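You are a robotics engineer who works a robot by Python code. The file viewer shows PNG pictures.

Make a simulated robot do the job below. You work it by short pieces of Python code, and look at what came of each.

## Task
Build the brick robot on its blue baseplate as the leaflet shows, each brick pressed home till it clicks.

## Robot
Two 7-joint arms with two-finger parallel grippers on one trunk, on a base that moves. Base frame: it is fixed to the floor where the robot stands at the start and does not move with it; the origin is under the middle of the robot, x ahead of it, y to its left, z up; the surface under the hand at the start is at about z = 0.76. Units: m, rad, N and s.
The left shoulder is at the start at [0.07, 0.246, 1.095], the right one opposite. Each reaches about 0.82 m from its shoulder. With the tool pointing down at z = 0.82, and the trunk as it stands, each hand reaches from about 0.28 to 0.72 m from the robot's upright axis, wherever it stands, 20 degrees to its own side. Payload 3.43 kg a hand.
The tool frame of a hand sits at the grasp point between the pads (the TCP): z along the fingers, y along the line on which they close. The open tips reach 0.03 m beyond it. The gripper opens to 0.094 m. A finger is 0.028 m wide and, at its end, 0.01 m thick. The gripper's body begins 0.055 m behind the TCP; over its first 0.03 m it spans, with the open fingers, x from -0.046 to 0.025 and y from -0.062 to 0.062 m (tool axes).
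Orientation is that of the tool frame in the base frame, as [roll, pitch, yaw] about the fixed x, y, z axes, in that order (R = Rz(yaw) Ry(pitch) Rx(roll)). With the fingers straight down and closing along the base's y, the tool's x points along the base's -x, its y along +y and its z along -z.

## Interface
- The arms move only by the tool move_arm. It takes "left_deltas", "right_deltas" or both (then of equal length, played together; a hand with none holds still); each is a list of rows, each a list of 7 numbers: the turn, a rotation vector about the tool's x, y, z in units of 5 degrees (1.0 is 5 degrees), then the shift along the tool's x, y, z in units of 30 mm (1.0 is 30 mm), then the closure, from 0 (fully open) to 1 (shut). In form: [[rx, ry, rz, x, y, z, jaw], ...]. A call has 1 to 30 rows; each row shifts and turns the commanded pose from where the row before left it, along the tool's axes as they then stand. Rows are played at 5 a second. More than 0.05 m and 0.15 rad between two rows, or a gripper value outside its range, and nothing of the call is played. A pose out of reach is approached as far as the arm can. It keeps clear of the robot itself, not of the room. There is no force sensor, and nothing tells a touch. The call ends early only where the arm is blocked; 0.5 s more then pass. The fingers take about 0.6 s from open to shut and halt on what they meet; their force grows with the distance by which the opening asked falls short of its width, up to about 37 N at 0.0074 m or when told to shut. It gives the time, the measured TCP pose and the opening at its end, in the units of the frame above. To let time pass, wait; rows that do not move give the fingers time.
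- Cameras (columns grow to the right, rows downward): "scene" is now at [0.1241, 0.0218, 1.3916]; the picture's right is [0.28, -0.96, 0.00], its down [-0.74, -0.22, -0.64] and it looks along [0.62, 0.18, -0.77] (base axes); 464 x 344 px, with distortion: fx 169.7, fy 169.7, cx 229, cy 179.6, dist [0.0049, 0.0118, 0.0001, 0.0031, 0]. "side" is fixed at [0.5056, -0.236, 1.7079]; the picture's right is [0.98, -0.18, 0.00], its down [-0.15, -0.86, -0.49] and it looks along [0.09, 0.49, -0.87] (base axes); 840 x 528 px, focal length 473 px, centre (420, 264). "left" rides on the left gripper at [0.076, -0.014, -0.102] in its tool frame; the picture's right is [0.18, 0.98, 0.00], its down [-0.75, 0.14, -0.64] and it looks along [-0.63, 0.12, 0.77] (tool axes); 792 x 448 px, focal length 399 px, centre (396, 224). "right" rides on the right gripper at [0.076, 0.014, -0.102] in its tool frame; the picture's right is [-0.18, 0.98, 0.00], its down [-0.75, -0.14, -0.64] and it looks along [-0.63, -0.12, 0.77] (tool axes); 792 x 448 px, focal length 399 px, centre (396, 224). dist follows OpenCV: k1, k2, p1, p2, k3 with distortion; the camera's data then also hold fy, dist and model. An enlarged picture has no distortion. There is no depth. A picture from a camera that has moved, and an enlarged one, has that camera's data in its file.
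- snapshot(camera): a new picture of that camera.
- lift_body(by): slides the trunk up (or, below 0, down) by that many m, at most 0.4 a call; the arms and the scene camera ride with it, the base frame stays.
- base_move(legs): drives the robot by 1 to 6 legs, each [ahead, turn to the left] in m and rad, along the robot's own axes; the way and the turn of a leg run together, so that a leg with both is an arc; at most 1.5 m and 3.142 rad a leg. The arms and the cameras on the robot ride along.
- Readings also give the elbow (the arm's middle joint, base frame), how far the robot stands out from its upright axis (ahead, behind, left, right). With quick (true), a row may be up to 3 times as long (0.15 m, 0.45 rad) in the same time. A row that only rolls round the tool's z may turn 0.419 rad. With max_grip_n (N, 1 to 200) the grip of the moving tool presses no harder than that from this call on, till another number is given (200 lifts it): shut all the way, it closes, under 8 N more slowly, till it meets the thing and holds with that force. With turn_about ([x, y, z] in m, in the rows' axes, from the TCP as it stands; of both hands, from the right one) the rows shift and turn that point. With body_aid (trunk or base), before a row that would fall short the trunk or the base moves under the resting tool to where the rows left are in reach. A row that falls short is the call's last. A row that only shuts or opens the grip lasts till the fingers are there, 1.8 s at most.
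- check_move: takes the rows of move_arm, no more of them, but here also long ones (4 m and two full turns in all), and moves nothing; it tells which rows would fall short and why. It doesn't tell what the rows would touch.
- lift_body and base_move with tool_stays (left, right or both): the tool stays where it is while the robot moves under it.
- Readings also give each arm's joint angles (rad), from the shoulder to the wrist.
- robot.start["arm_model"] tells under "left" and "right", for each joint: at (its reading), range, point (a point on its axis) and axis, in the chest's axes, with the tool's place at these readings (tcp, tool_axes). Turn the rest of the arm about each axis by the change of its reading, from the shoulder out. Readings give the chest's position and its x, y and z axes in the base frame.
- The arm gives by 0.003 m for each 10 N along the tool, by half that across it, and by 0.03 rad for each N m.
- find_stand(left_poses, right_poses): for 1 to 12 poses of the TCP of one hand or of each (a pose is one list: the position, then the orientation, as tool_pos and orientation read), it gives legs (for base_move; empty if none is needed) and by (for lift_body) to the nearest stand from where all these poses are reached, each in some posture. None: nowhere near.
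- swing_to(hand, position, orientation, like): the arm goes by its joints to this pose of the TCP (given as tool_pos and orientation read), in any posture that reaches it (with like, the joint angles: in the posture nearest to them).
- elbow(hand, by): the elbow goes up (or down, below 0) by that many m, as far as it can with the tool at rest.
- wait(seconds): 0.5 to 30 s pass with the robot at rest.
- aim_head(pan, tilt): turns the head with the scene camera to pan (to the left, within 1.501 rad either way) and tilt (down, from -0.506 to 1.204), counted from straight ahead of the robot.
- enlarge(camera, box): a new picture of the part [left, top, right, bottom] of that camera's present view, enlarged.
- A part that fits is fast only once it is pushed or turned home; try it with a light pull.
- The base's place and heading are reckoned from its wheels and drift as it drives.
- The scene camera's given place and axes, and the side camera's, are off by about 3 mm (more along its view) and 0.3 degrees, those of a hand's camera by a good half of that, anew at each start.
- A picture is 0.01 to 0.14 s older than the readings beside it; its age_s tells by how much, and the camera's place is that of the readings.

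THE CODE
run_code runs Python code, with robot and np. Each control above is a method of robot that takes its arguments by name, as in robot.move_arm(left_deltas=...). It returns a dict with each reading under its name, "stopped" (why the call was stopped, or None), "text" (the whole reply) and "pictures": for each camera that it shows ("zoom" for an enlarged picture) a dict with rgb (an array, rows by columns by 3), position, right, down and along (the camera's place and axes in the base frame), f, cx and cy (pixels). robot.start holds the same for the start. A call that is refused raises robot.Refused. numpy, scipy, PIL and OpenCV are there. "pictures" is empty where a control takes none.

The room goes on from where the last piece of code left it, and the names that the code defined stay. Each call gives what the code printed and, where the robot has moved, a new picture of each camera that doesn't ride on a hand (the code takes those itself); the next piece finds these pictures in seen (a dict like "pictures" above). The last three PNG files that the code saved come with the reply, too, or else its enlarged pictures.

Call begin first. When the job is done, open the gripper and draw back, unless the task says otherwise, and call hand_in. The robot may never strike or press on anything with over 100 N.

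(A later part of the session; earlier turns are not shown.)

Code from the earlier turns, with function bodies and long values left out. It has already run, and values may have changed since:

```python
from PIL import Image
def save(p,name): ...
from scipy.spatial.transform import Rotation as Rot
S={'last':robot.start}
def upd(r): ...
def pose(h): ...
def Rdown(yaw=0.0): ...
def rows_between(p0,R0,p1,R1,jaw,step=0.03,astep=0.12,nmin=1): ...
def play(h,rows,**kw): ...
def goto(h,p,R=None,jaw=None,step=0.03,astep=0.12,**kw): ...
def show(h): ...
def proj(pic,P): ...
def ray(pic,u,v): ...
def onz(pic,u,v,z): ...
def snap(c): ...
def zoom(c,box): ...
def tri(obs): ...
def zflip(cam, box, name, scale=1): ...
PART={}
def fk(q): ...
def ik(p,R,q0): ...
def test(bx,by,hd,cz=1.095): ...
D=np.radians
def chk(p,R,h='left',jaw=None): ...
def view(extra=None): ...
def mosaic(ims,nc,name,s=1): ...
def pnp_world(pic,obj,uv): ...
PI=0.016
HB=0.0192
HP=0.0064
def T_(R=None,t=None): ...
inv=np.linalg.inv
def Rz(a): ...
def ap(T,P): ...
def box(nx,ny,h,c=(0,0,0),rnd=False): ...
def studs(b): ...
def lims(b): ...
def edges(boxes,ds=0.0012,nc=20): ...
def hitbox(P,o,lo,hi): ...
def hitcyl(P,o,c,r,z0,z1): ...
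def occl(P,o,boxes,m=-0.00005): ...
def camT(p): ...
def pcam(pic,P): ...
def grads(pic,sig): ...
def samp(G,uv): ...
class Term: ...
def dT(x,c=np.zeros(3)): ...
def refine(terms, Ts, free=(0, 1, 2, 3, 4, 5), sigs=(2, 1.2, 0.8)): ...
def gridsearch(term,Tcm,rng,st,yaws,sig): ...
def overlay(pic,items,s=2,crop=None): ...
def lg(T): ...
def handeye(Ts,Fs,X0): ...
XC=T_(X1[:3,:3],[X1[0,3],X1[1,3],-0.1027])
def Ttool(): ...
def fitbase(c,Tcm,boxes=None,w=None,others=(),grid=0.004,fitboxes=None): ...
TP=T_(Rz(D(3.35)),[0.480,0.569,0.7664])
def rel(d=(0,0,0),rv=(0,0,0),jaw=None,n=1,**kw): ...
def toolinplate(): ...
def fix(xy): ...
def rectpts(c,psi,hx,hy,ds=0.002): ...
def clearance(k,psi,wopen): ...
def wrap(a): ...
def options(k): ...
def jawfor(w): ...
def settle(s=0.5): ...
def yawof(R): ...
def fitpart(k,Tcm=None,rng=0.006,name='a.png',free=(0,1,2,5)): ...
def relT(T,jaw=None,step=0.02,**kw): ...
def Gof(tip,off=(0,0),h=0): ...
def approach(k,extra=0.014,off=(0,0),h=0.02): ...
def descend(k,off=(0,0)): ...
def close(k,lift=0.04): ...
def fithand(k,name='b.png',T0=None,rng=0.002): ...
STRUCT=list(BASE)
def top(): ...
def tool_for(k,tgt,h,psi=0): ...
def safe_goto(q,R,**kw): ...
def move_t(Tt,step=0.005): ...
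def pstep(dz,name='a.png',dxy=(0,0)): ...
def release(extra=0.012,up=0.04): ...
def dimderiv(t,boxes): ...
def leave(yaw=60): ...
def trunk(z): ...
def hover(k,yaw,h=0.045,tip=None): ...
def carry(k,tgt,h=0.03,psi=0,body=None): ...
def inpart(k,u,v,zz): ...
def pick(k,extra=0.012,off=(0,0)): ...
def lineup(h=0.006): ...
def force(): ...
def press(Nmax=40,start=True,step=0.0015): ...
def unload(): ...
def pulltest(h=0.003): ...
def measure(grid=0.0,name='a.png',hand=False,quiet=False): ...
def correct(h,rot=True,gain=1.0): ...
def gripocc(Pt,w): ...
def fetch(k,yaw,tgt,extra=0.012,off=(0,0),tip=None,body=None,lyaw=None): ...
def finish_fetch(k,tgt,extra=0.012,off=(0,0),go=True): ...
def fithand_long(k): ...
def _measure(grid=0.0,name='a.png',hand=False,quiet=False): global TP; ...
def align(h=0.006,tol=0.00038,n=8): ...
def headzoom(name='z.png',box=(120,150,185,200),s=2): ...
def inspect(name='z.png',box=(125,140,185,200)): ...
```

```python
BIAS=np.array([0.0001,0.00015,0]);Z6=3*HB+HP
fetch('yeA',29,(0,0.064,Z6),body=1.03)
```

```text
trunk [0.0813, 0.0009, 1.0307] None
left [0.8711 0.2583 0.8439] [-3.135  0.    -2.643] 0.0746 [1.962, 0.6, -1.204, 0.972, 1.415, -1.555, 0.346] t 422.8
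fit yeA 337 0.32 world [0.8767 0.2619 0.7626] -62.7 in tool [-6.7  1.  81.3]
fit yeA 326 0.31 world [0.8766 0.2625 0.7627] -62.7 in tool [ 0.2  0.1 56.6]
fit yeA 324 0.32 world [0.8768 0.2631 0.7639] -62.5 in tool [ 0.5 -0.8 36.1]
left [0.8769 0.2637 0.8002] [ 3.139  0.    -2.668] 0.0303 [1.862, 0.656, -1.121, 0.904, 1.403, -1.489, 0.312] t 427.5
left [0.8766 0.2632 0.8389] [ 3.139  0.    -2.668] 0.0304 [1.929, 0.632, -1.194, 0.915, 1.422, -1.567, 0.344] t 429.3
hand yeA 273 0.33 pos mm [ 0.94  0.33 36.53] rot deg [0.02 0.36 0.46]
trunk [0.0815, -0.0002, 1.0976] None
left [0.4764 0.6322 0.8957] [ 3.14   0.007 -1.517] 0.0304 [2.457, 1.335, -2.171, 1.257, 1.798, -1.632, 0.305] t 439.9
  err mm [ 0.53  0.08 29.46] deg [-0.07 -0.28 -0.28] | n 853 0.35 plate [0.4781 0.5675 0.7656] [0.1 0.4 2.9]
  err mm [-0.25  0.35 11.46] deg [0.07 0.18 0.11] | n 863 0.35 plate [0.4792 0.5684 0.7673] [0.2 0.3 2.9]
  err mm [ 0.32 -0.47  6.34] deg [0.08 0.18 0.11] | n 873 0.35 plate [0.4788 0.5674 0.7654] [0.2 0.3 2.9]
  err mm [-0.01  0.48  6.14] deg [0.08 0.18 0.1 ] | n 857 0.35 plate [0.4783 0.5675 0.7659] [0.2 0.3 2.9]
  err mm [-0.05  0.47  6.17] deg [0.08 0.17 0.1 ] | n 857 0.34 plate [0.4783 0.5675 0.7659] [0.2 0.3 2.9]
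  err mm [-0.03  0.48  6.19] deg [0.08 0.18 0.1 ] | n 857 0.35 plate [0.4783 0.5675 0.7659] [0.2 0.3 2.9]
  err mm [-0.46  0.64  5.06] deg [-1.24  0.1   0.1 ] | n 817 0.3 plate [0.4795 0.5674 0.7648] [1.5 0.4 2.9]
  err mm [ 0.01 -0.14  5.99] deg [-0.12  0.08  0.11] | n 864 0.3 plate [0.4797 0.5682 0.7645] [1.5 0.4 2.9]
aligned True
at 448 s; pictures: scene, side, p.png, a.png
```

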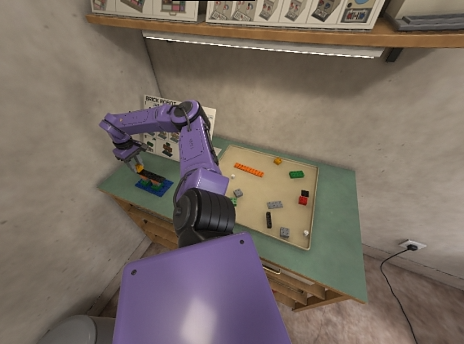

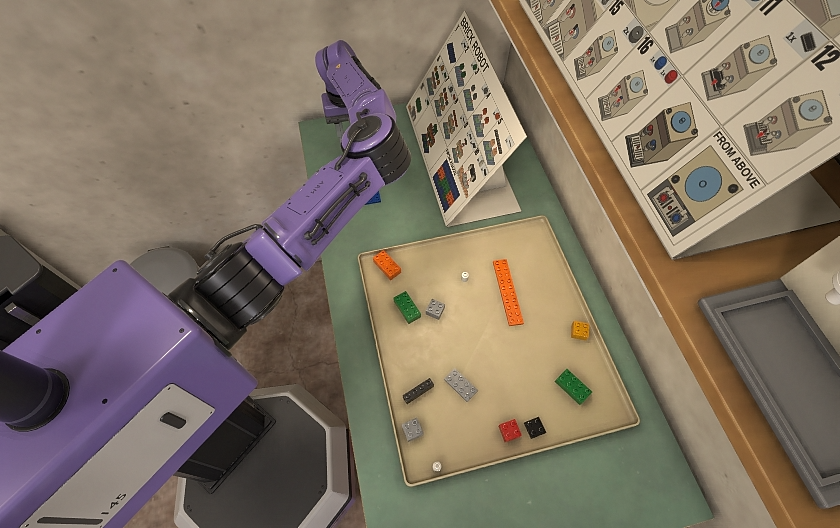

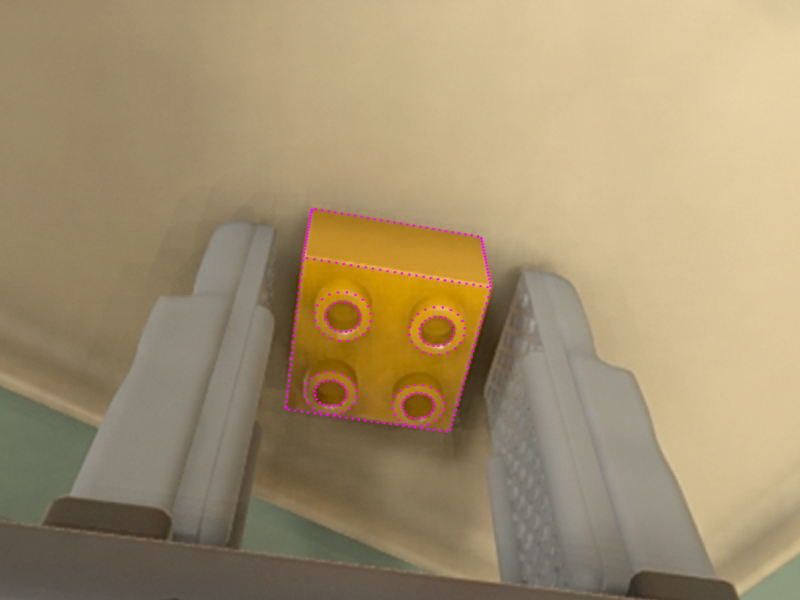

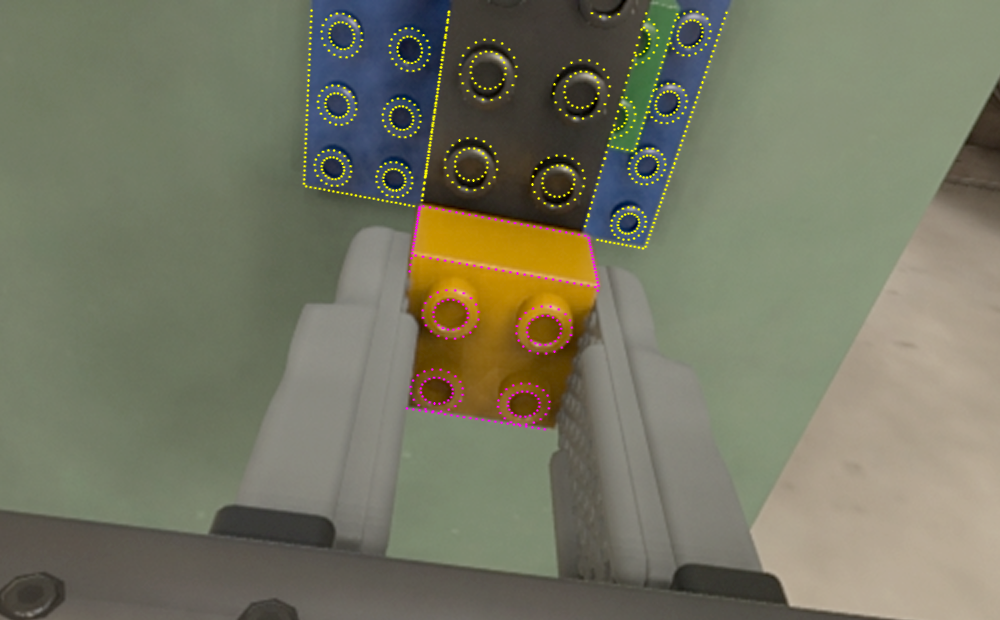

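```python
def _measure(grid=0.0,name='a.png',hand=False,quiet=False):
    global TP
    k=S['k'];p=PART[k];c=view();w=S.get('w') or p['box'][0]['nx']*PI;z=zoom('left',[250,0,560,175]);z2=zoom('left',[250,115,560,290])
    H=p['H']
    if hand:
        H=S.get('Hm',H) if S.get('Hk')==k else H;S['Hk']=k
        ts=[Term(q,p['box'],H,w) for q in ((z,z2) if p['box'][0]['ny']>2 else (z2,))];ts=[t for t in ts if len(t.P)>10]
        M,sc=refine(ts,[H]*len(ts),free=(0,1,2) if p['box'][0]['rnd'] else (0,1,2,3,4,5),sigs=(2.5,1.5));H=H@M
    oth=[(p['box'],H)];Fp=inv(Ttool()@XC)@TP;cands=[]
    if S['F'] is not None:
        cands.append(S['F'])
        q=S['tgt'][:3,3];Fl=Fp.copy();Fl[:3,3]+=ap(S['F'],q[None])[0]-ap(Fp,q[None])[0];cands.append(Fl)
    if S['F'] is None or not hand: cands.append(Fp)
    res=[]
    t=Term(c,STRUCT,cands[0],w,oth)
    for i,F in enumerate(cands):
        if F is Fp or grid:
            M,sc=gridsearch(t,F,max(grid,0.002),0.0007,[0],1.0);F=F@M
        M,sc=refine([t],[F],free=(0,1,2,5),sigs=(1.5,1.0));F=F@M
        M,sc=refine([t],[F],sigs=(1.0,0.8));res.append((sc,i,F@M))
    F=max(res)[2]
    ts=[Term(q,STRUCT,F,w,oth) for q in (z,z2)];ts=[t_ for t_ in ts if len(t_.P)>10]
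    M,sc=refine(ts,[F]*len(ts),sigs=(2,1.3));F=F@M
    S['F']=F;S['Hm']=H;TPn=Ttool()@XC@F;TP=T_(Rz(np.arctan2(TPn[1,0],TPn[0,0])),[TPn[0,3],TPn[1,3],0.7660]);S['TPn']=TPn
    E=lg(inv(S['tgt'])@inv(F)@H);S['E']=E
    if not quiet: print('  err mm',np.round(E[:3]*1000,2),'deg',np.round(np.degrees(E[3:]),2),'| n',len(t.P),round(sc,2),'plate',np.round(TPn[:3,3],4),np.round(Rot.from_matrix(TPn[:3,:3]).as_euler('xyz',degrees=True),1))
    if name:
        th=Term(c,p['box'],H,w);t=Term(c,STRUCT,F,w,oth)
        Image.fromarray(overlay(c,[(t.uv(F),(255,255,0)),(th.uv(H),(255,0,255))],2,(150,0,650,310))).save(name)
    return E
measure();print(align())
```

```text
err mm [ 0.09 -1.64  5.96] deg [1.21 0.16 0.1 ] | n 867 0.35 plate [0.4797 0.5681 0.766 ] [0.2 0.3 2.9]
  err mm [-0.25  0.11  5.97] deg [ 0.06  0.18 -0.4 ] | n 817 0.35 plate [0.4797 0.5683 0.7663] [0.1 0.4 2.9]
  err mm [-0.06  0.29  6.58] deg [ 0.26 -0.27  0.12] | n 817 0.35 plate [0.4782 0.5677 0.765 ] [0.1 0.3 2.8]
True
at 450 s; pictures: scene, side, a.png
```

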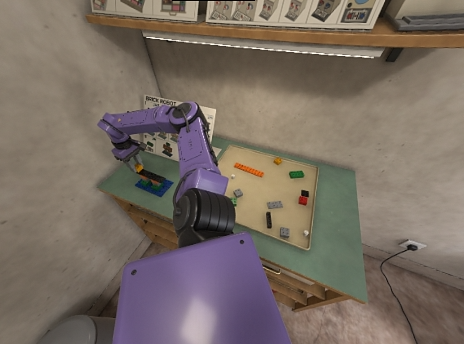

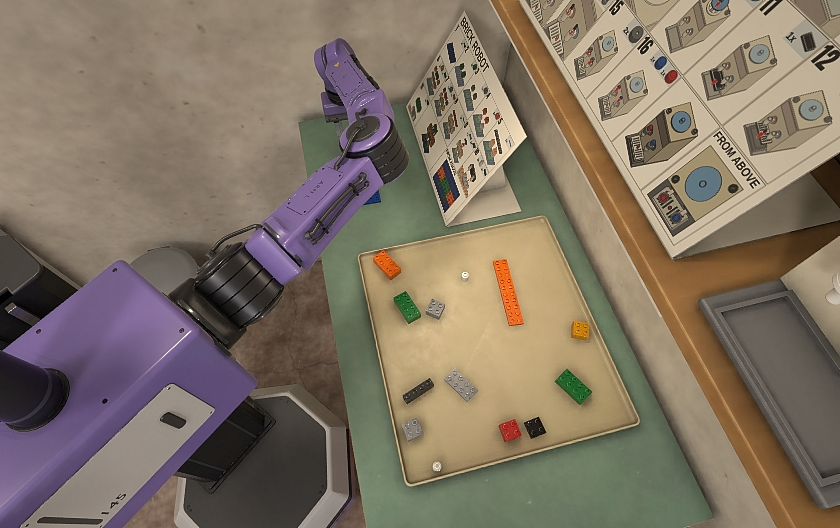

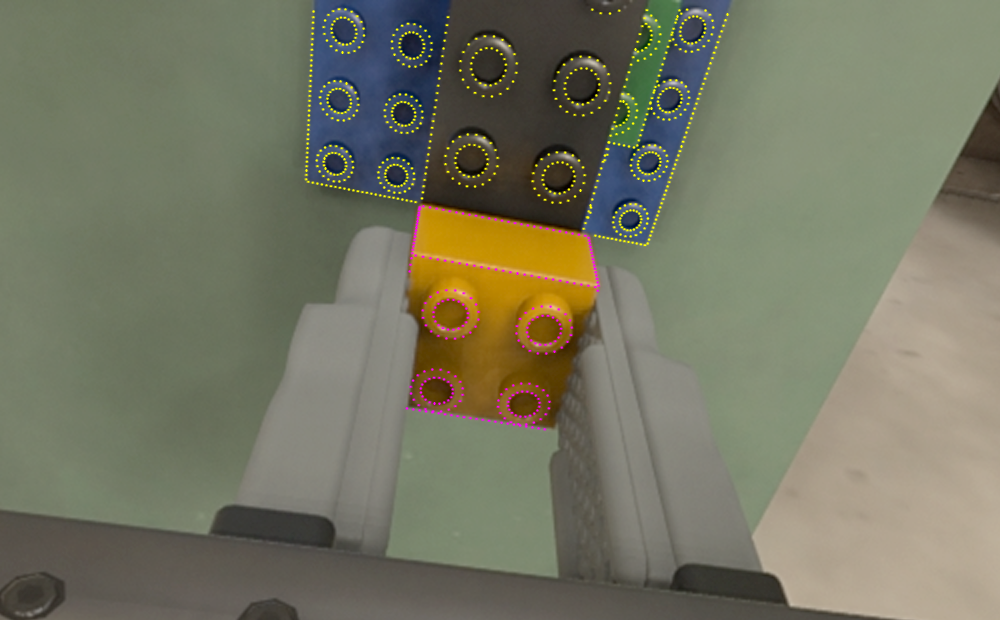

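```python
def pstep(dz,name='a.png',dxy=(0,0)):
    d=(XC@S['F'])[:3,:3]@np.array([dxy[0],dxy[1],-dz])
    r=rel(d,n=max(1,int(np.ceil(abs(dz)/0.0015))));settle();S['cmd']-=dz
    S['F']=inv(XC)@inv(T_(None,d*0.5))@XC@S['F'];E=measure(grid=0,hand=True,quiet=True,name=name)
    slip=lg(inv(PART[S['k']]['H'])@S['Hm'])
    print('  cmd %.1f'%(S['cmd']*1000),'err',np.round(E[:3]*1000,2),np.round(np.degrees(E[3:]),1),'slip',np.round(slip[:3]*1000,1),'~N %.0f'%((E[2]-slip[2]-S['cmd'])/0.0003),'z',S['last']['left_tool_pos'][2],'tilt',np.round(Rot.from_matrix(S['TPn'][:3,:3]).as_euler('xyz',degrees=True)[:2],1),r['stopped'] or '')
    S['stop']=r['stopped']
    return E
def press(Nmax=40,start=True,step=0.0015):
    if start: S['cmd']=S['E'][2]
    for i in range(30):
        z0=S['E'][2];N0=force();E=pstep(step)
        if S['stop']: return False
        if N0>1.5 and z0-E[2]>0.0012 and E[2]<0.0013:
            print('CLICK');E=pstep(0.001);return E[2]<0.0011
        if E[2]<0.0007 and force()>8: print('down without a seen click');return False
        if force()>Nmax or np.abs(E[:2]).max()>0.002 or np.abs(E[3:5]).max()>D(3): print('no click');return False
    return False
ok=press(28)
```

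```text
cmd 5.1 err [-0.03  0.09  5.41] [ 0.1 -0.2  0.4] slip [-0.  -0.3  0.1] ~N 1 z 0.8718 tilt [0.1 0.3] 
  cmd 3.6 err [0.08 0.13 3.47] [ 0.1 -0.2  0.4] slip [-0.1 -0.2  0.1] ~N -1 z 0.8697 tilt [0.1 0.3] 
  cmd 2.1 err [0.01 0.11 3.14] [ 0.1 -0.3  0.3] slip [-0.  -0.2  0.1] ~N 3 z 0.8694 tilt [0.1 0.4] 
  cmd 0.6 err [0.01 0.1  2.72] [ 0.2 -0.3  0.3] slip [-0.  -0.2  0.1] ~N 7 z 0.8679 tilt [0.1 0.4] 
  cmd -0.9 err [0.02 0.08 2.55] [ 0.3 -0.3  0.2] slip [-0.  -0.2  0.1] ~N 11 z 0.8677 tilt [0.1 0.4] 
  cmd -2.4 err [0.03 0.08 2.08] [ 0.5 -0.3  0.2] slip [ 0.  -0.3  0.1] ~N 15 z 0.8677 tilt [0.1 0.4] 
  cmd -3.9 err [0.04 0.13 0.22] [ 0.4 -0.3  0.2] slip [-0.  -0.2  0.1] ~N 13 z 0.866 tilt [0.1 0.4] 
CLICK
  cmd -4.9 err [ 0.01  0.14 -0.21] [ 0.4 -0.3  0.2] slip [-0.  -0.2  0.1] ~N 15 z 0.8656 tilt [0.1 0.4]
at 458 s; pictures: scene, side, a.png
```

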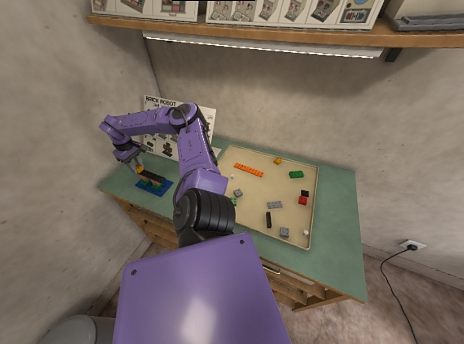

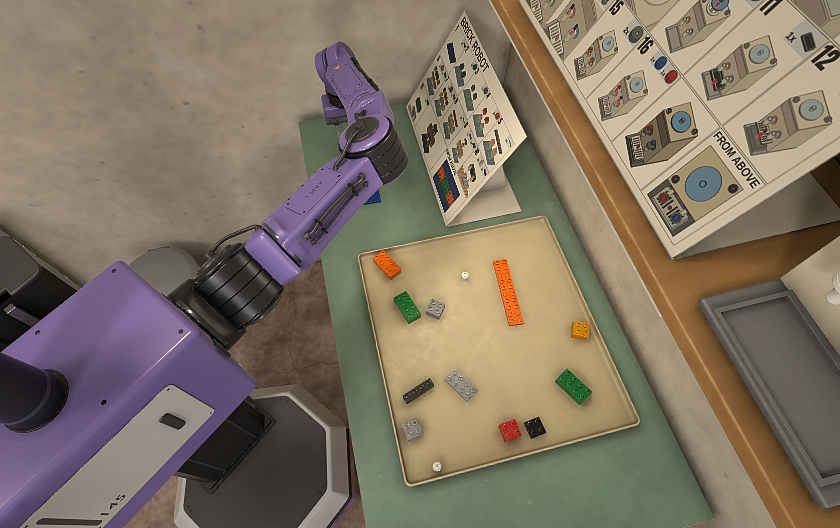

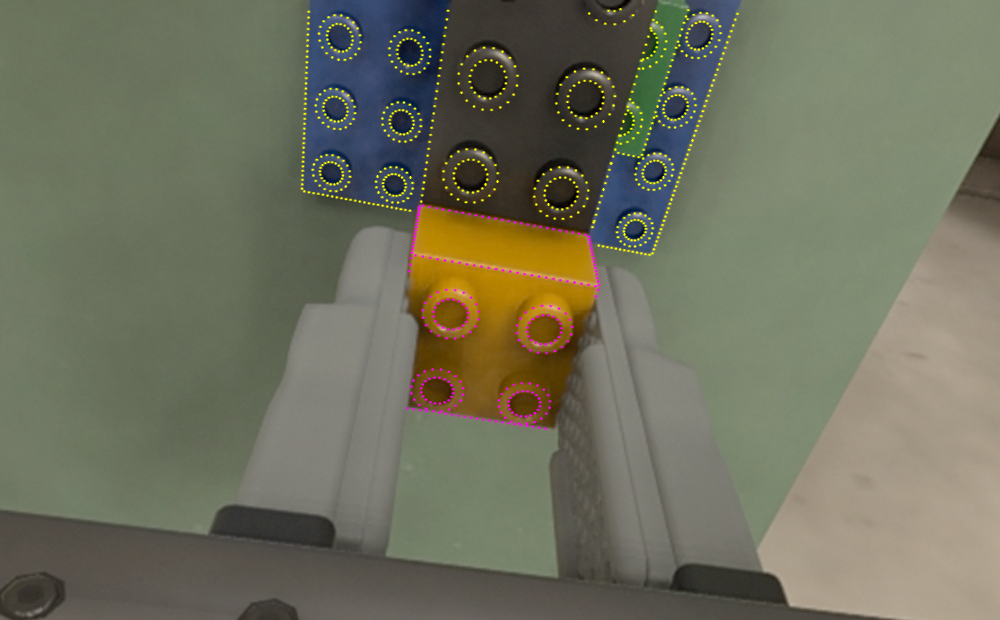

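```python
def pulltest(h=0.0026):
    E0=S['E'].copy();z0=S['last']['left_tool_pos'][2]
    unload();F0=S['F'];E=pstep(-h);dz=S['last']['left_tool_pos'][2]-z0
    ok=abs(E[2]-E0[2])<0.0005;print('pull: hand rose %.1f, brick against structure %.2f'%(dz*1000,(E[2]-E0[2])*1000),'FAST' if ok else 'LOOSE')
    pstep(h);return ok
if pulltest():
    release();fetch('gr24A',112,(0,0,Z6),body=1.17)
```

```text
cmd 1.8 err [ 0.03  0.09 -0.16] [-0.4 -0.4 -0.1] slip [-0.  -0.2  0.1] ~N -7 z 0.8673 tilt [0.6 0.5] 
pull: hand rose 1.7, brick against structure 0.05 FAST
  cmd -0.8 err [ 0.03  0.1  -0.16] [ 0.1 -0.3 -0.2] slip [ 0.  -0.3  0.2] ~N 2 z 0.865 tilt [0.2 0.3] 
left [0.4762 0.6324 0.9051] [ 3.14   0.013 -1.509] 0.0441 [2.454, 1.323, -2.185, 1.264, 1.806, -1.651, 0.316] t 465.0
trunk [0.0812, -0.0003, 1.1703] None
left [0.5564 0.1846 0.8452] [-3.142  0.    -1.181] 0.0741 [1.97, 0.037, -0.918, 2.381, 2.026, -0.969, 0.677] t 476.0
fit gr24A 538 0.37 world [0.5534 0.1914 0.764 ] 22.5 in tool [-7.4  0.2 81.2]
fit gr24A 538 0.36 world [0.5534 0.1916 0.7639] 22.5 in tool [-0.2  0.5 57.3]
fit gr24A 530 0.36 world [0.5542 0.1899 0.7644] 22.6 in tool [ 0.8 -0.2 36.2]
left [0.5536 0.1903 0.8006] [-3.135e+00  1.000e-03 -1.171e+00] 0.0305 [1.841, 0.136, -0.806, 2.295, 2.197, -0.932, 0.552] t 480.9
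left [0.5529 0.1915 0.8396] [-3.135e+00  1.000e-03 -1.171e+00] 0.0305 [1.944, 0.072, -0.904, 2.375, 2.077, -0.962, 0.625] t 482.7
hand gr24A 458 0.36 pos mm [ 0.86  0.2  35.83] rot deg [ 0.04 -0.46 -0.2 ]
trunk [0.0814, 0.0008, 1.1004] None
left [0.4796 0.5687 0.8936] [ 3.134 -0.012 -1.515] 0.0305 [2.32, 1.115, -1.944, 1.573, 1.684, -1.511, 0.187] t 492.2
  err mm [-1.22 -0.53 28.2 ] deg [-0.28  0.03  0.12] | n 884 0.34 plate [0.4797 0.5679 0.7656] [0.  0.4 3.3]
  err mm [-0.2  -0.03 12.93] deg [-0.24  0.07  0.12] | n 828 0.34 plate [0.4798 0.5664 0.7658] [0.  0.3 3.3]
  err mm [ 0.07 -0.04  5.71] deg [-0.27  0.1   0.07] | n 751 0.34 plate [0.4794 0.5664 0.7657] [0.  0.3 3.3]
aligned True
at 495 s; pictures: scene, side, p.png, a.png
```

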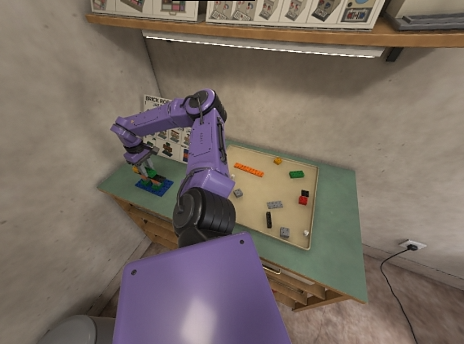

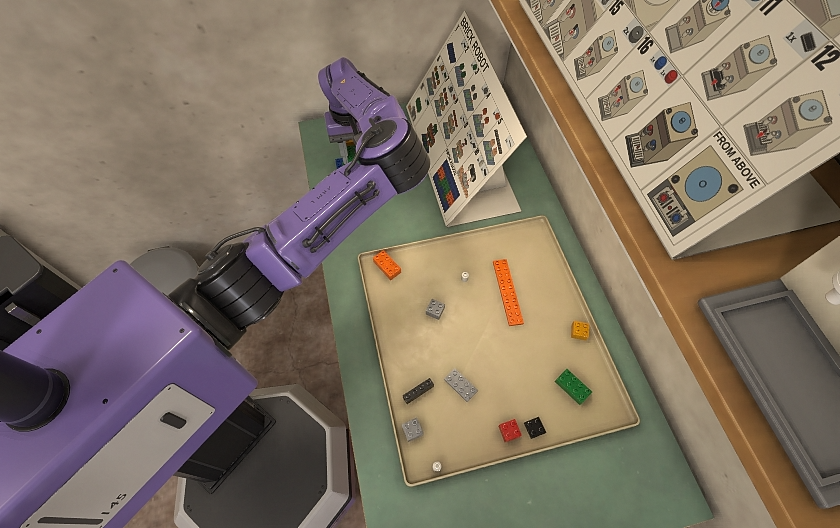

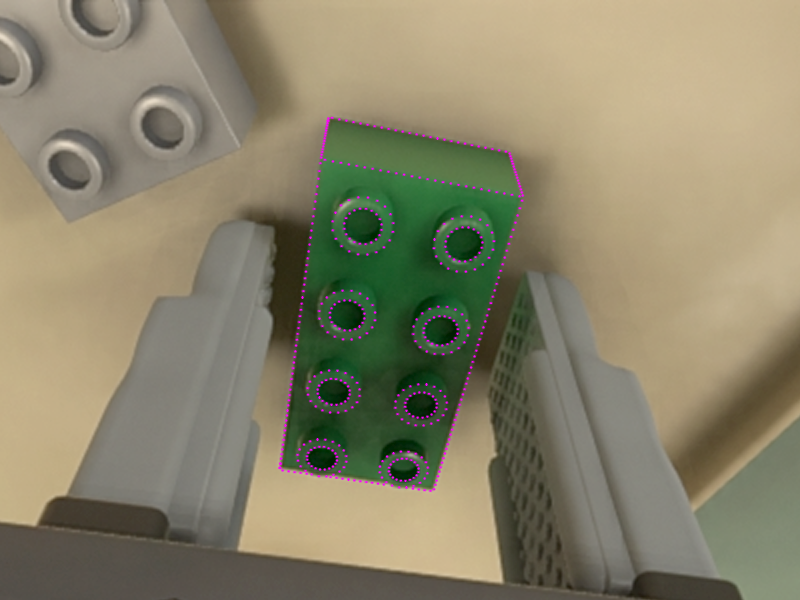

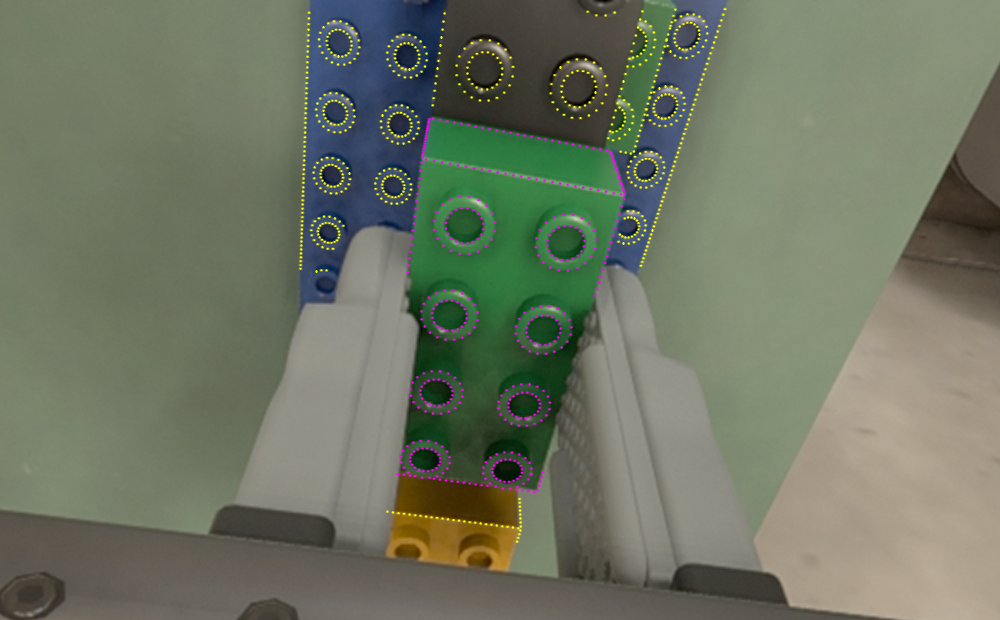

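```python
ok=press(45) and pulltest()
if ok:
    release();fetch('yeB',-21,(0,-0.064,Z6),extra=0.009,off=(0,-0.001),body=1.03)
```

```text
cmd 4.2 err [ 0.09 -0.3   5.02] [-0.3  0.2  0. ] slip [-0.  -0.3  0.5] ~N 1 z 0.8691 tilt [0.1 0.3] 
  cmd 2.7 err [ 0.14 -0.28  4.21] [-0.3  0.1 -0.1] slip [ 0.  -0.3  0.4] ~N 4 z 0.8693 tilt [0.3 0.2] 
  cmd 1.2 err [ 0.13 -0.29  4.01] [-0.2  0.1 -0.1] slip [-0.  -0.3  0.5] ~N 8 z 0.8691 tilt [0.2 0.2] 
  cmd -0.3 err [ 0.15 -0.3   3.76] [ 0.1  0.  -0.1] slip [ 0.  -0.3  0.5] ~N 12 z 0.8689 tilt [0.1 0.2] 
  cmd -1.8 err [ 0.16 -0.29  3.72] [ 0.2 -0.  -0.2] slip [-0.  -0.3  0.4] ~N 17 z 0.8688 tilt [0.1 0.2] 
  cmd -3.3 err [ 0.17 -0.27  3.61] [ 0.2 -0.  -0.2] slip [ 0.  -0.3  0.4] ~N 22 z 0.8688 tilt [0.  0.2] 
  cmd -4.8 err [ 0.14 -0.28  3.45] [ 0.3 -0.1 -0.2] slip [ 0.  -0.3  0.4] ~N 26 z 0.8674 tilt [0.3 0.2] 
  cmd -6.3 err [ 0.14 -0.28  3.35] [ 0.3 -0.1 -0.2] slip [ 0.  -0.3  0.4] ~N 31 z 0.8673 tilt [0.3 0.2] 
  cmd -7.8 err [ 0.15 -0.27  3.08] [ 0.4 -0.1 -0.2] slip [ 0.  -0.3  0.4] ~N 35 z 0.8671 tilt [0.2 0.2] 
  cmd -9.3 err [ 0.14 -0.24  0.31] [ 0.3 -0.1 -0.2] slip [ 0.  -0.3  0.5] ~N 30 z 0.8649 tilt [0.3 0.2] 
CLICK
  cmd -10.3 err [ 0.16 -0.25  0.3 ] [ 0.3 -0.2 -0.2] slip [ 0.  -0.3  0.5] ~N 34 z 0.8649 tilt [0.3 0.2] 
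  cmd 1.9 err [ 0.15 -0.26  0.33] [ 0.2 -0.1 -0.2] slip [ 0.  -0.3  0.5] ~N -7 z 0.8668 tilt [-0.2  0.4] 
pull: hand rose 1.9, brick against structure 0.02 FAST
  cmd -0.7 err [ 0.16 -0.27  0.39] [ 0.2 -0.1 -0.2] slip [ 0.  -0.3  0.5] ~N 2 z 0.8657 tilt [0.1 0.3] 
left [0.482  0.5679 0.9036] [ 3.137e+00 -2.000e-03 -1.517e+00] 0.0442 [2.3, 1.107, -1.951, 1.576, 1.703, -1.536, 0.194] t 513.6
trunk [0.0803, -0.0004, 1.0303] None
left [0.8998 0.0836 0.8456] [3.14e+00 1.00e-03 2.78e+00] 0.0746 [1.817, 0.34, -1.18, 0.864, 1.576, -1.651, -0.159] t 527.0
fit yeB 325 0.33 world [0.9058 0.0806 0.7618] -110.5 in tool [-6.6 -0.8 83.8]
fit yeB 327 0.31 world [0.9048 0.0816 0.7633] -110.6 in tool [-0.8  0.8 56.6]
fit yeB 322 0.31 world [0.9047 0.083  0.7644] -110.3 in tool [-0.8 -1.4 35.6]
left [0.9047 0.0839 0.8005] [-3.14e+00  1.00e-03  2.79e+00] 0.0305 [1.724, 0.382, -1.119, 0.798, 1.569, -1.574, -0.161] t 531.7
left [0.9039 0.0837 0.8392] [-3.14   0.005  2.789] 0.0305 [1.803, 0.365, -1.159, 0.824, 1.562, -1.644, -0.136] t 533.5
hand yeB 283 0.33 pos mm [ 0.8   0.44 36.25] rot deg [0.6  0.28 0.61]
trunk [0.0822, -0.0005, 1.0973] None
left [0.4864 0.5047 0.896 ] [ 3.126  0.006 -1.497] 0.0305 [2.162, 0.913, -1.787, 1.841, 1.691, -1.445, 0.134] t 544.4
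  err mm [ 0.49  0.12 30.04] deg [-0.01  0.11 -0.08] | n 1343 0.36 plate [0.4804 0.5677 0.7658] [0.1 0.2 3.7]
  err mm [ 0.35 -0.11 12.03] deg [ 0.01  0.07 -0.12] | n 1129 0.36 plate [0.4795 0.5678 0.7665] [0.  0.2 3.7]
  err mm [-0.39 -0.56  6.01] deg [-0.05  0.07 -0.12] | n 1014 0.36 plate [0.4793 0.5668 0.7667] [0.1 0.2 3.7]
  err mm [-0.33 -0.58  6.13] deg [-0.04  0.03 -0.15] | n 1009 0.35 plate [0.4792 0.5669 0.7665] [0.1 0.3 3.8]
  err mm [0.36 0.72 5.87] deg [-0.02  0.04 -0.15] | n 1008 0.36 plate [0.4795 0.5681 0.7654] [0.1 0.3 3.8]
  err mm [-0.21  0.01  5.56] deg [-0.01  0.07 -0.11] | n 1016 0.36 plate [0.4802 0.5687 0.7665] [0.1 0.2 3.7]
aligned True
at 550 s; pictures: scene, side, p.png, a.png
```

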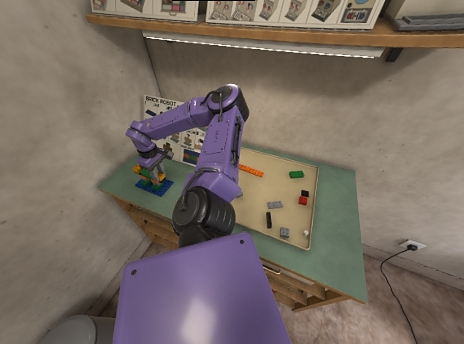

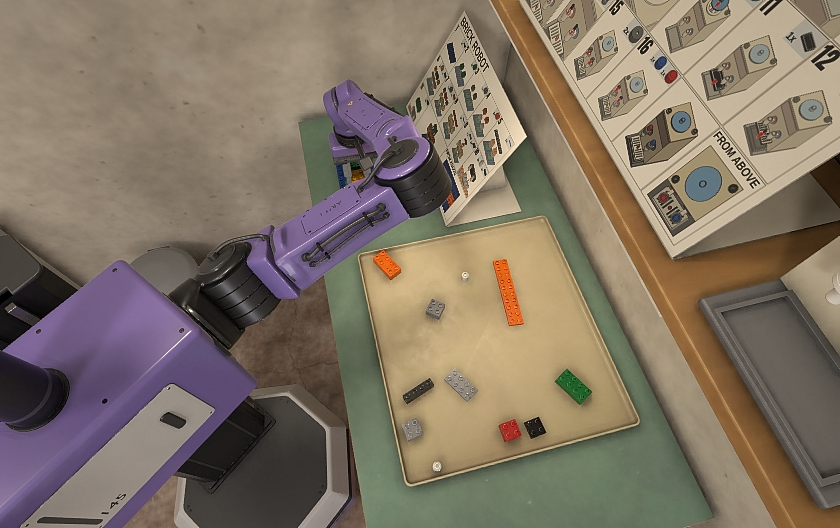

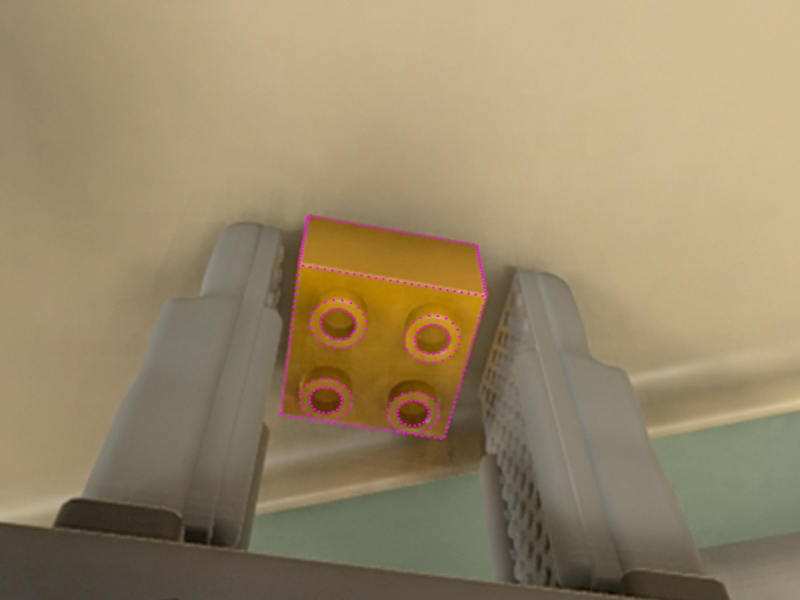

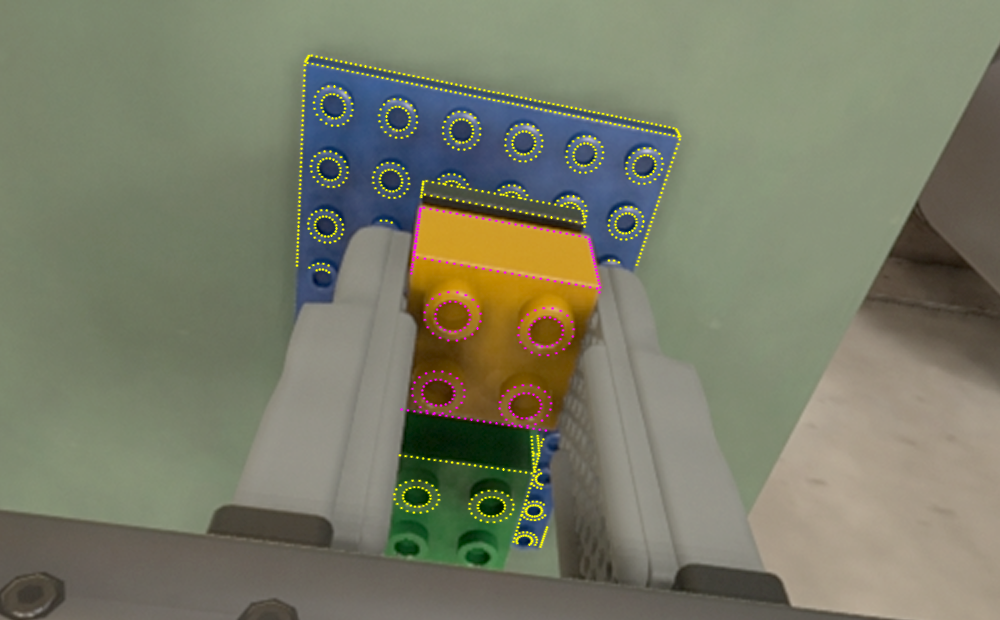

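```python
Z7=Z6+HB
ok=press(28) and pulltest()
if ok:
    release();fetch('gyB',55,(0,0.064,Z7))
```

```text
cmd 4.1 err [ 0.01 -0.51  5.17] [-0.1  0.1  0.1] slip [ 0.1 -0.6  0.8] ~N 1 z 0.8703 tilt [0.1 0.2] 
  cmd 2.6 err [-0.21 -0.16  3.42] [-0.1  0.1 -0.1] slip [ 0.1 -0.6  0.8] ~N 0 z 0.8684 tilt [0.1 0.2] 
  cmd 1.1 err [-0.24 -0.07  2.94] [-0.   0.1 -0. ] slip [ 0.1 -0.5  0.7] ~N 4 z 0.868 tilt [0.  0.3] 
  cmd -0.4 err [-0.29 -0.04  2.7 ] [-0.  0. -0.] slip [ 0.1 -0.5  0.7] ~N 8 z 0.8676 tilt [-0.1  0.2] 
  cmd -1.9 err [-0.26 -0.06  2.55] [ 0.   0.  -0.1] slip [ 0.1 -0.5  0.7] ~N 13 z 0.8674 tilt [0.1 0.2] 
  cmd -3.4 err [-0.28 -0.07  2.18] [ 0.1 -0.  -0.1] slip [ 0.1 -0.5  0.7] ~N 16 z 0.8678 tilt [0.1 0.2] 
  cmd -4.9 err [-0.28 -0.01 -0.12] [-0.   0.  -0.1] slip [ 0.1 -0.5  0.7] ~N 14 z 0.8655 tilt [0.1 0.2] 
CLICK
  cmd -5.9 err [-0.3   0.01 -0.48] [-0.   0.  -0.1] slip [ 0.1 -0.5  0.7] ~N 16 z 0.8651 tilt [0.1 0.2] 
  cmd 0.9 err [-0.3   0.02 -0.52] [-0.   0.  -0.1] slip [ 0.1 -0.5  0.7] ~N -7 z 0.8662 tilt [-0.2  0.4] 
pull: hand rose 1.1, brick against structure -0.04 FAST
  cmd -1.7 err [-0.29  0.01 -0.55] [-0.1  0.1 -0. ] slip [ 0.1 -0.5  0.7] ~N 1 z 0.8644 tilt [-0.   0.2] 
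left [0.4848 0.5043 0.9045] [ 3.128  0.005 -1.498] 0.0438 [2.169, 0.904, -1.812, 1.843, 1.689, -1.466, 0.141] t 565.3
left [0.6092 0.1724 0.8461] [-3.141 -0.005 -2.187] 0.0748 [1.963, -0.15, -1.152, 2.3, 1.838, -1.246, 0.068] t 573.1
fit gyB 325 0.24 world [0.6128 0.1773 0.7646] -34.2 in tool [-6.5 -0.1 81.4]
fit gyB 327 0.24 world [0.6129 0.177  0.764 ] -34.3 in tool [-0.5  0.7 57.3]
fit gyB 326 0.26 world [0.6122 0.1774 0.765 ] -34.3 in tool [ 0.6  0.5 36.9]
left [0.6129 0.1775 0.8017] [-3.138e+00  1.000e-03 -2.172e+00] 0.0307 [1.88, -0.068, -1.056, 2.238, 1.943, -1.173, 0.0] t 577.8
left [0.6129 0.1782 0.8403] [-3.138e+00  1.000e-03 -2.172e+00] 0.0307 [1.946, -0.12, -1.145, 2.278, 1.855, -1.234, 0.065] t 579.7
hand gyB 272 0.31 pos mm [ 0.65  0.42 36.94] rot deg [-0.2   0.31 -0.32]
left [0.4756 0.6327 0.9158] [-3.141  0.007 -1.508] 0.0307 [2.327, 1.347, -2.136, 1.262, 1.908, -1.737, 0.339] t 587.0
  err mm [ 0.7   2.18 29.91] deg [-0.15 -0.17  1.43] | n 863 0.34 plate [0.4766 0.5664 0.7655] [0.2 0.3 2.5]
  err mm [ 0.2  -0.51 11.54] deg [-0.1  -0.17  0.47] | n 837 0.34 plate [0.4765 0.5668 0.7658] [0.3 0.2 2.4]
  err mm [-0.04  0.41  5.71] deg [-0.11 -0.17 -0.05] | n 854 0.34 plate [0.4761 0.5663 0.7665] [0.2 0.3 2.3]
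  err mm [ 0.41 -0.44  5.6 ] deg [-0.1  -0.15 -0.05] | n 855 0.35 plate [0.4752 0.5663 0.7665] [0.2 0.3 2.3]
  err mm [-0.4  -0.81  6.44] deg [-0.11 -0.16 -0.05] | n 857 0.34 plate [0.4749 0.5659 0.7653] [0.2 0.3 2.3]
  err mm [-0.55  0.12  5.98] deg [-0.1  -0.16 -0.05] | n 859 0.34 plate [0.4758 0.5666 0.7673] [0.2 0.3 2.3]
  err mm [0.52 0.56 5.9 ] deg [-0.1  -0.17 -0.05] | n 856 0.34 plate [0.4753 0.567  0.7654] [0.2 0.3 2.3]
  err mm [0.44 0.6  5.83] deg [-0.1  -0.15 -0.05] | n 855 0.34 plate [0.4753 0.567  0.7655] [0.2 0.3 2.3]
  err mm [ 0.07 -0.43  6.54] deg [-0.11 -0.16 -0.06] | n 855 0.34 plate [0.4764 0.5664 0.7659] [0.2 0.3 2.3]
  err mm [-0.01 -0.45  6.52] deg [-0.1  -0.17 -0.05] | n 856 0.34 plate [0.4764 0.5664 0.7658] [0.2 0.3 2.3]
aligned False
at 597 s; pictures: scene, side, p.png, a.png
```

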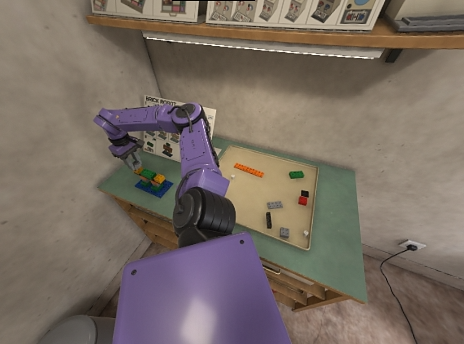

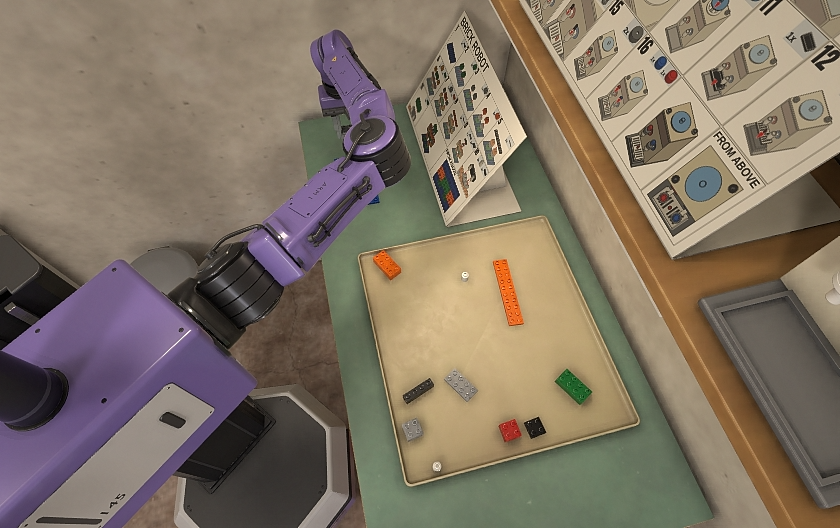

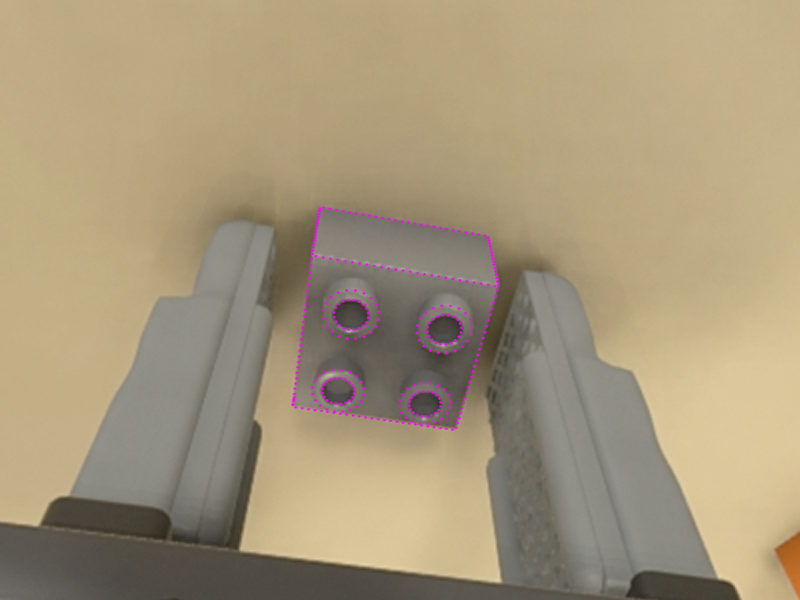

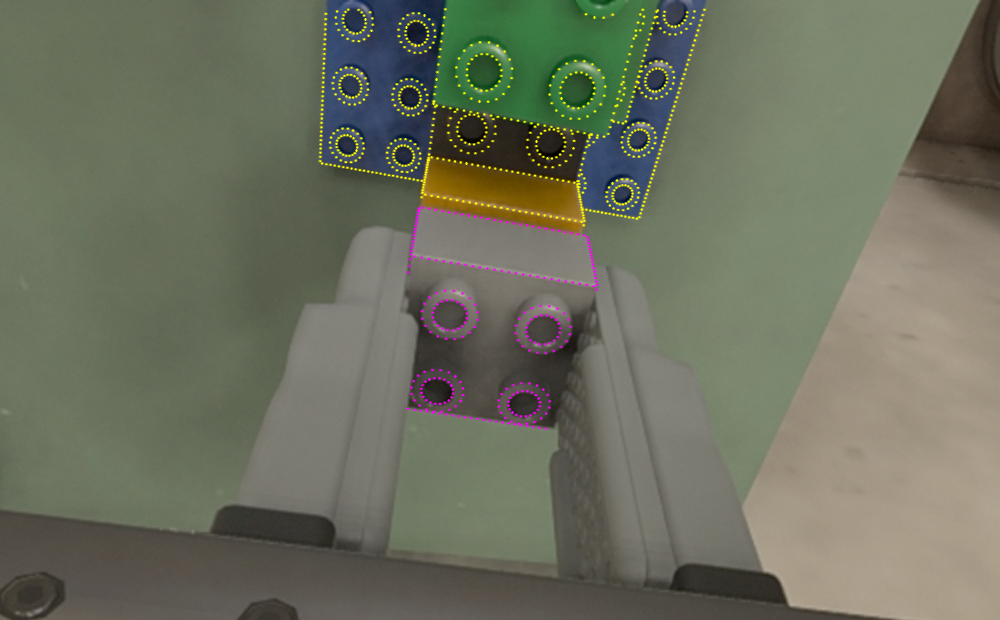

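```python
import functools
align.__defaults__=(0.006,0.00045,8)
ok=press(28) and pulltest()
if ok:
    release();fetch('or24',121,(0,0,Z7),body=1.14)
```

```text
cmd 5.0 err [ 0.13 -0.53  4.51] [-0.3 -0.3 -0.3] slip [ 0.1 -0.2  0.2] ~N -2 z 0.89 tilt [0.2 0.3] 
  cmd 3.5 err [-0.07 -0.25  3.43] [-0.2 -0.3 -0.2] slip [ 0.1 -0.1  0.1] ~N -1 z 0.8902 tilt [0.2 0.3] 
  cmd 2.0 err [-0.05 -0.16  3.02] [-0.2 -0.4 -0.3] slip [ 0.1 -0.   0. ] ~N 3 z 0.8896 tilt [0.2 0.3] 
  cmd 0.5 err [-0.07 -0.16  2.68] [-0.  -0.4 -0.3] slip [ 0.1 -0.1  0.1] ~N 7 z 0.8893 tilt [0.3 0.2] 
  cmd -1.0 err [-0.05 -0.23  2.63] [ 0.  -0.4 -0.4] slip [ 0.1 -0.1  0.1] ~N 12 z 0.8879 tilt [0.2 0.2] 
  cmd -2.5 err [-0.03 -0.23  2.38] [ 0.2 -0.1 -0.4] slip [ 0.1 -0.1  0.1] ~N 16 z 0.8876 tilt [0.  0.3] 
  cmd -4.0 err [-0.01  0.08  1.22] [ 0.2 -0.1 -0.4] slip [ 0.1 -0.1  0.1] ~N 17 z 0.8873 tilt [0.1 0.3] 
  cmd -5.5 err [ 0.04 -0.1  -0.12] [ 0.  -0.1 -0.3] slip [ 0.1 -0.2  0.3] ~N 17 z 0.8849 tilt [0.  0.2] 
CLICK
  cmd -6.5 err [-0.01  0.09 -0.4 ] [ 0.2 -0.1 -0.4] slip [ 0.1 -0.1  0.1] ~N 20 z 0.8848 tilt [0.1 0.1] 
  cmd 1.6 err [ 0.    0.09 -0.34] [-0.6 -0.2 -0.4] slip [ 0.1 -0.1  0.1] ~N -7 z 0.8868 tilt [0.7 0.4] 
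pull: hand rose 2.0, brick against structure 0.06 FAST
  cmd -1.0 err [ 0.04 -0.15 -0.12] [-0.3 -0.1 -0.3] slip [ 0.1 -0.3  0.3] ~N 2 z 0.8859 tilt [0.1 0.2] 
left [0.4747 0.6304 0.925 ] [ 3.138  0.006 -1.536] 0.0444 [2.321, 1.333, -2.149, 1.272, 1.909, -1.758, 0.319] t 613.6
trunk [0.081, -0.0004, 1.1381] None
left [0.5267 0.296  0.8434] [-3.14  -0.005 -1.031] 0.0743 [1.874, 0.325, -1.201, 2.34, 2.025, -1.22, 0.62] t 623.7
fit or24 541 0.35 world [0.5221 0.3008 0.7633] 31.1 in tool [-6.9  1.6 80.1]
fit or24 537 0.33 world [0.523  0.3015 0.7638] 31.2 in tool [-0.1 -0.2 57.4]
fit or24 531 0.34 world [0.523  0.3007 0.7636] 31.1 in tool [-0.3  0.2 36.8]
left [0.5236 0.3004 0.8005] [ 3.137  0.005 -1.026] 0.0306 [1.81, 0.414, -1.073, 2.276, 2.108, -1.147, 0.543] t 628.2
left [0.5244 0.3014 0.8415] [ 3.137  0.005 -1.026] 0.0306 [1.85, 0.342, -1.194, 2.332, 2.039, -1.232, 0.616] t 630.1
hand or24 457 0.35 pos mm [-0.51  0.26 36.95] rot deg [ 0.29 -0.2  -0.06]
trunk [0.0811, 0.001, 1.101] None
left [0.4781 0.5666 0.9153] [ 3.134e+00  1.000e-03 -1.533e+00] 0.0306 [2.217, 1.103, -1.944, 1.593, 1.77, -1.616, 0.188] t 639.7
  err mm [ 1.17  0.49 29.71] deg [-0.01 -0.16  0.03] | n 1091 0.33 plate [0.4757 0.5669 0.7654] [0.3 0.3 2.2]
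  err mm [ 0.52 -0.17 12.63] deg [-0.03 -0.11  0.02] | n 945 0.32 plate [0.4755 0.5675 0.7654] [0.3 0.2 2.2]
  err mm [-0.2  -0.71  6.04] deg [-0.06 -0.08  0.01] | n 894 0.33 plate [0.476  0.5666 0.7667] [0.3 0.2 2.3]
  err mm [-0.06 -0.89  5.94] deg [ 0.11 -0.02  0.  ] | n 896 0.32 plate [0.4761 0.5667 0.7669] [0.1 0.  2.2]
  err mm [0.41 0.65 5.84] deg [-0.04 -0.08  0.01] | n 897 0.33 plate [0.4762 0.5678 0.7648] [0.2 0.1 2.3]
  err mm [0.43 0.62 5.89] deg [-0.04 -0.07 -0.01] | n 894 0.33 plate [0.476  0.5678 0.7648] [0.2 0.2 2.3]
  err mm [-0.38  0.22  5.72] deg [-0.04 -0.09  0.01] | n 894 0.33 plate [0.476  0.5667 0.7646] [0.2 0.2 2.3]
aligned True
at 646 s; pictures: scene, side, p.png, a.png
```

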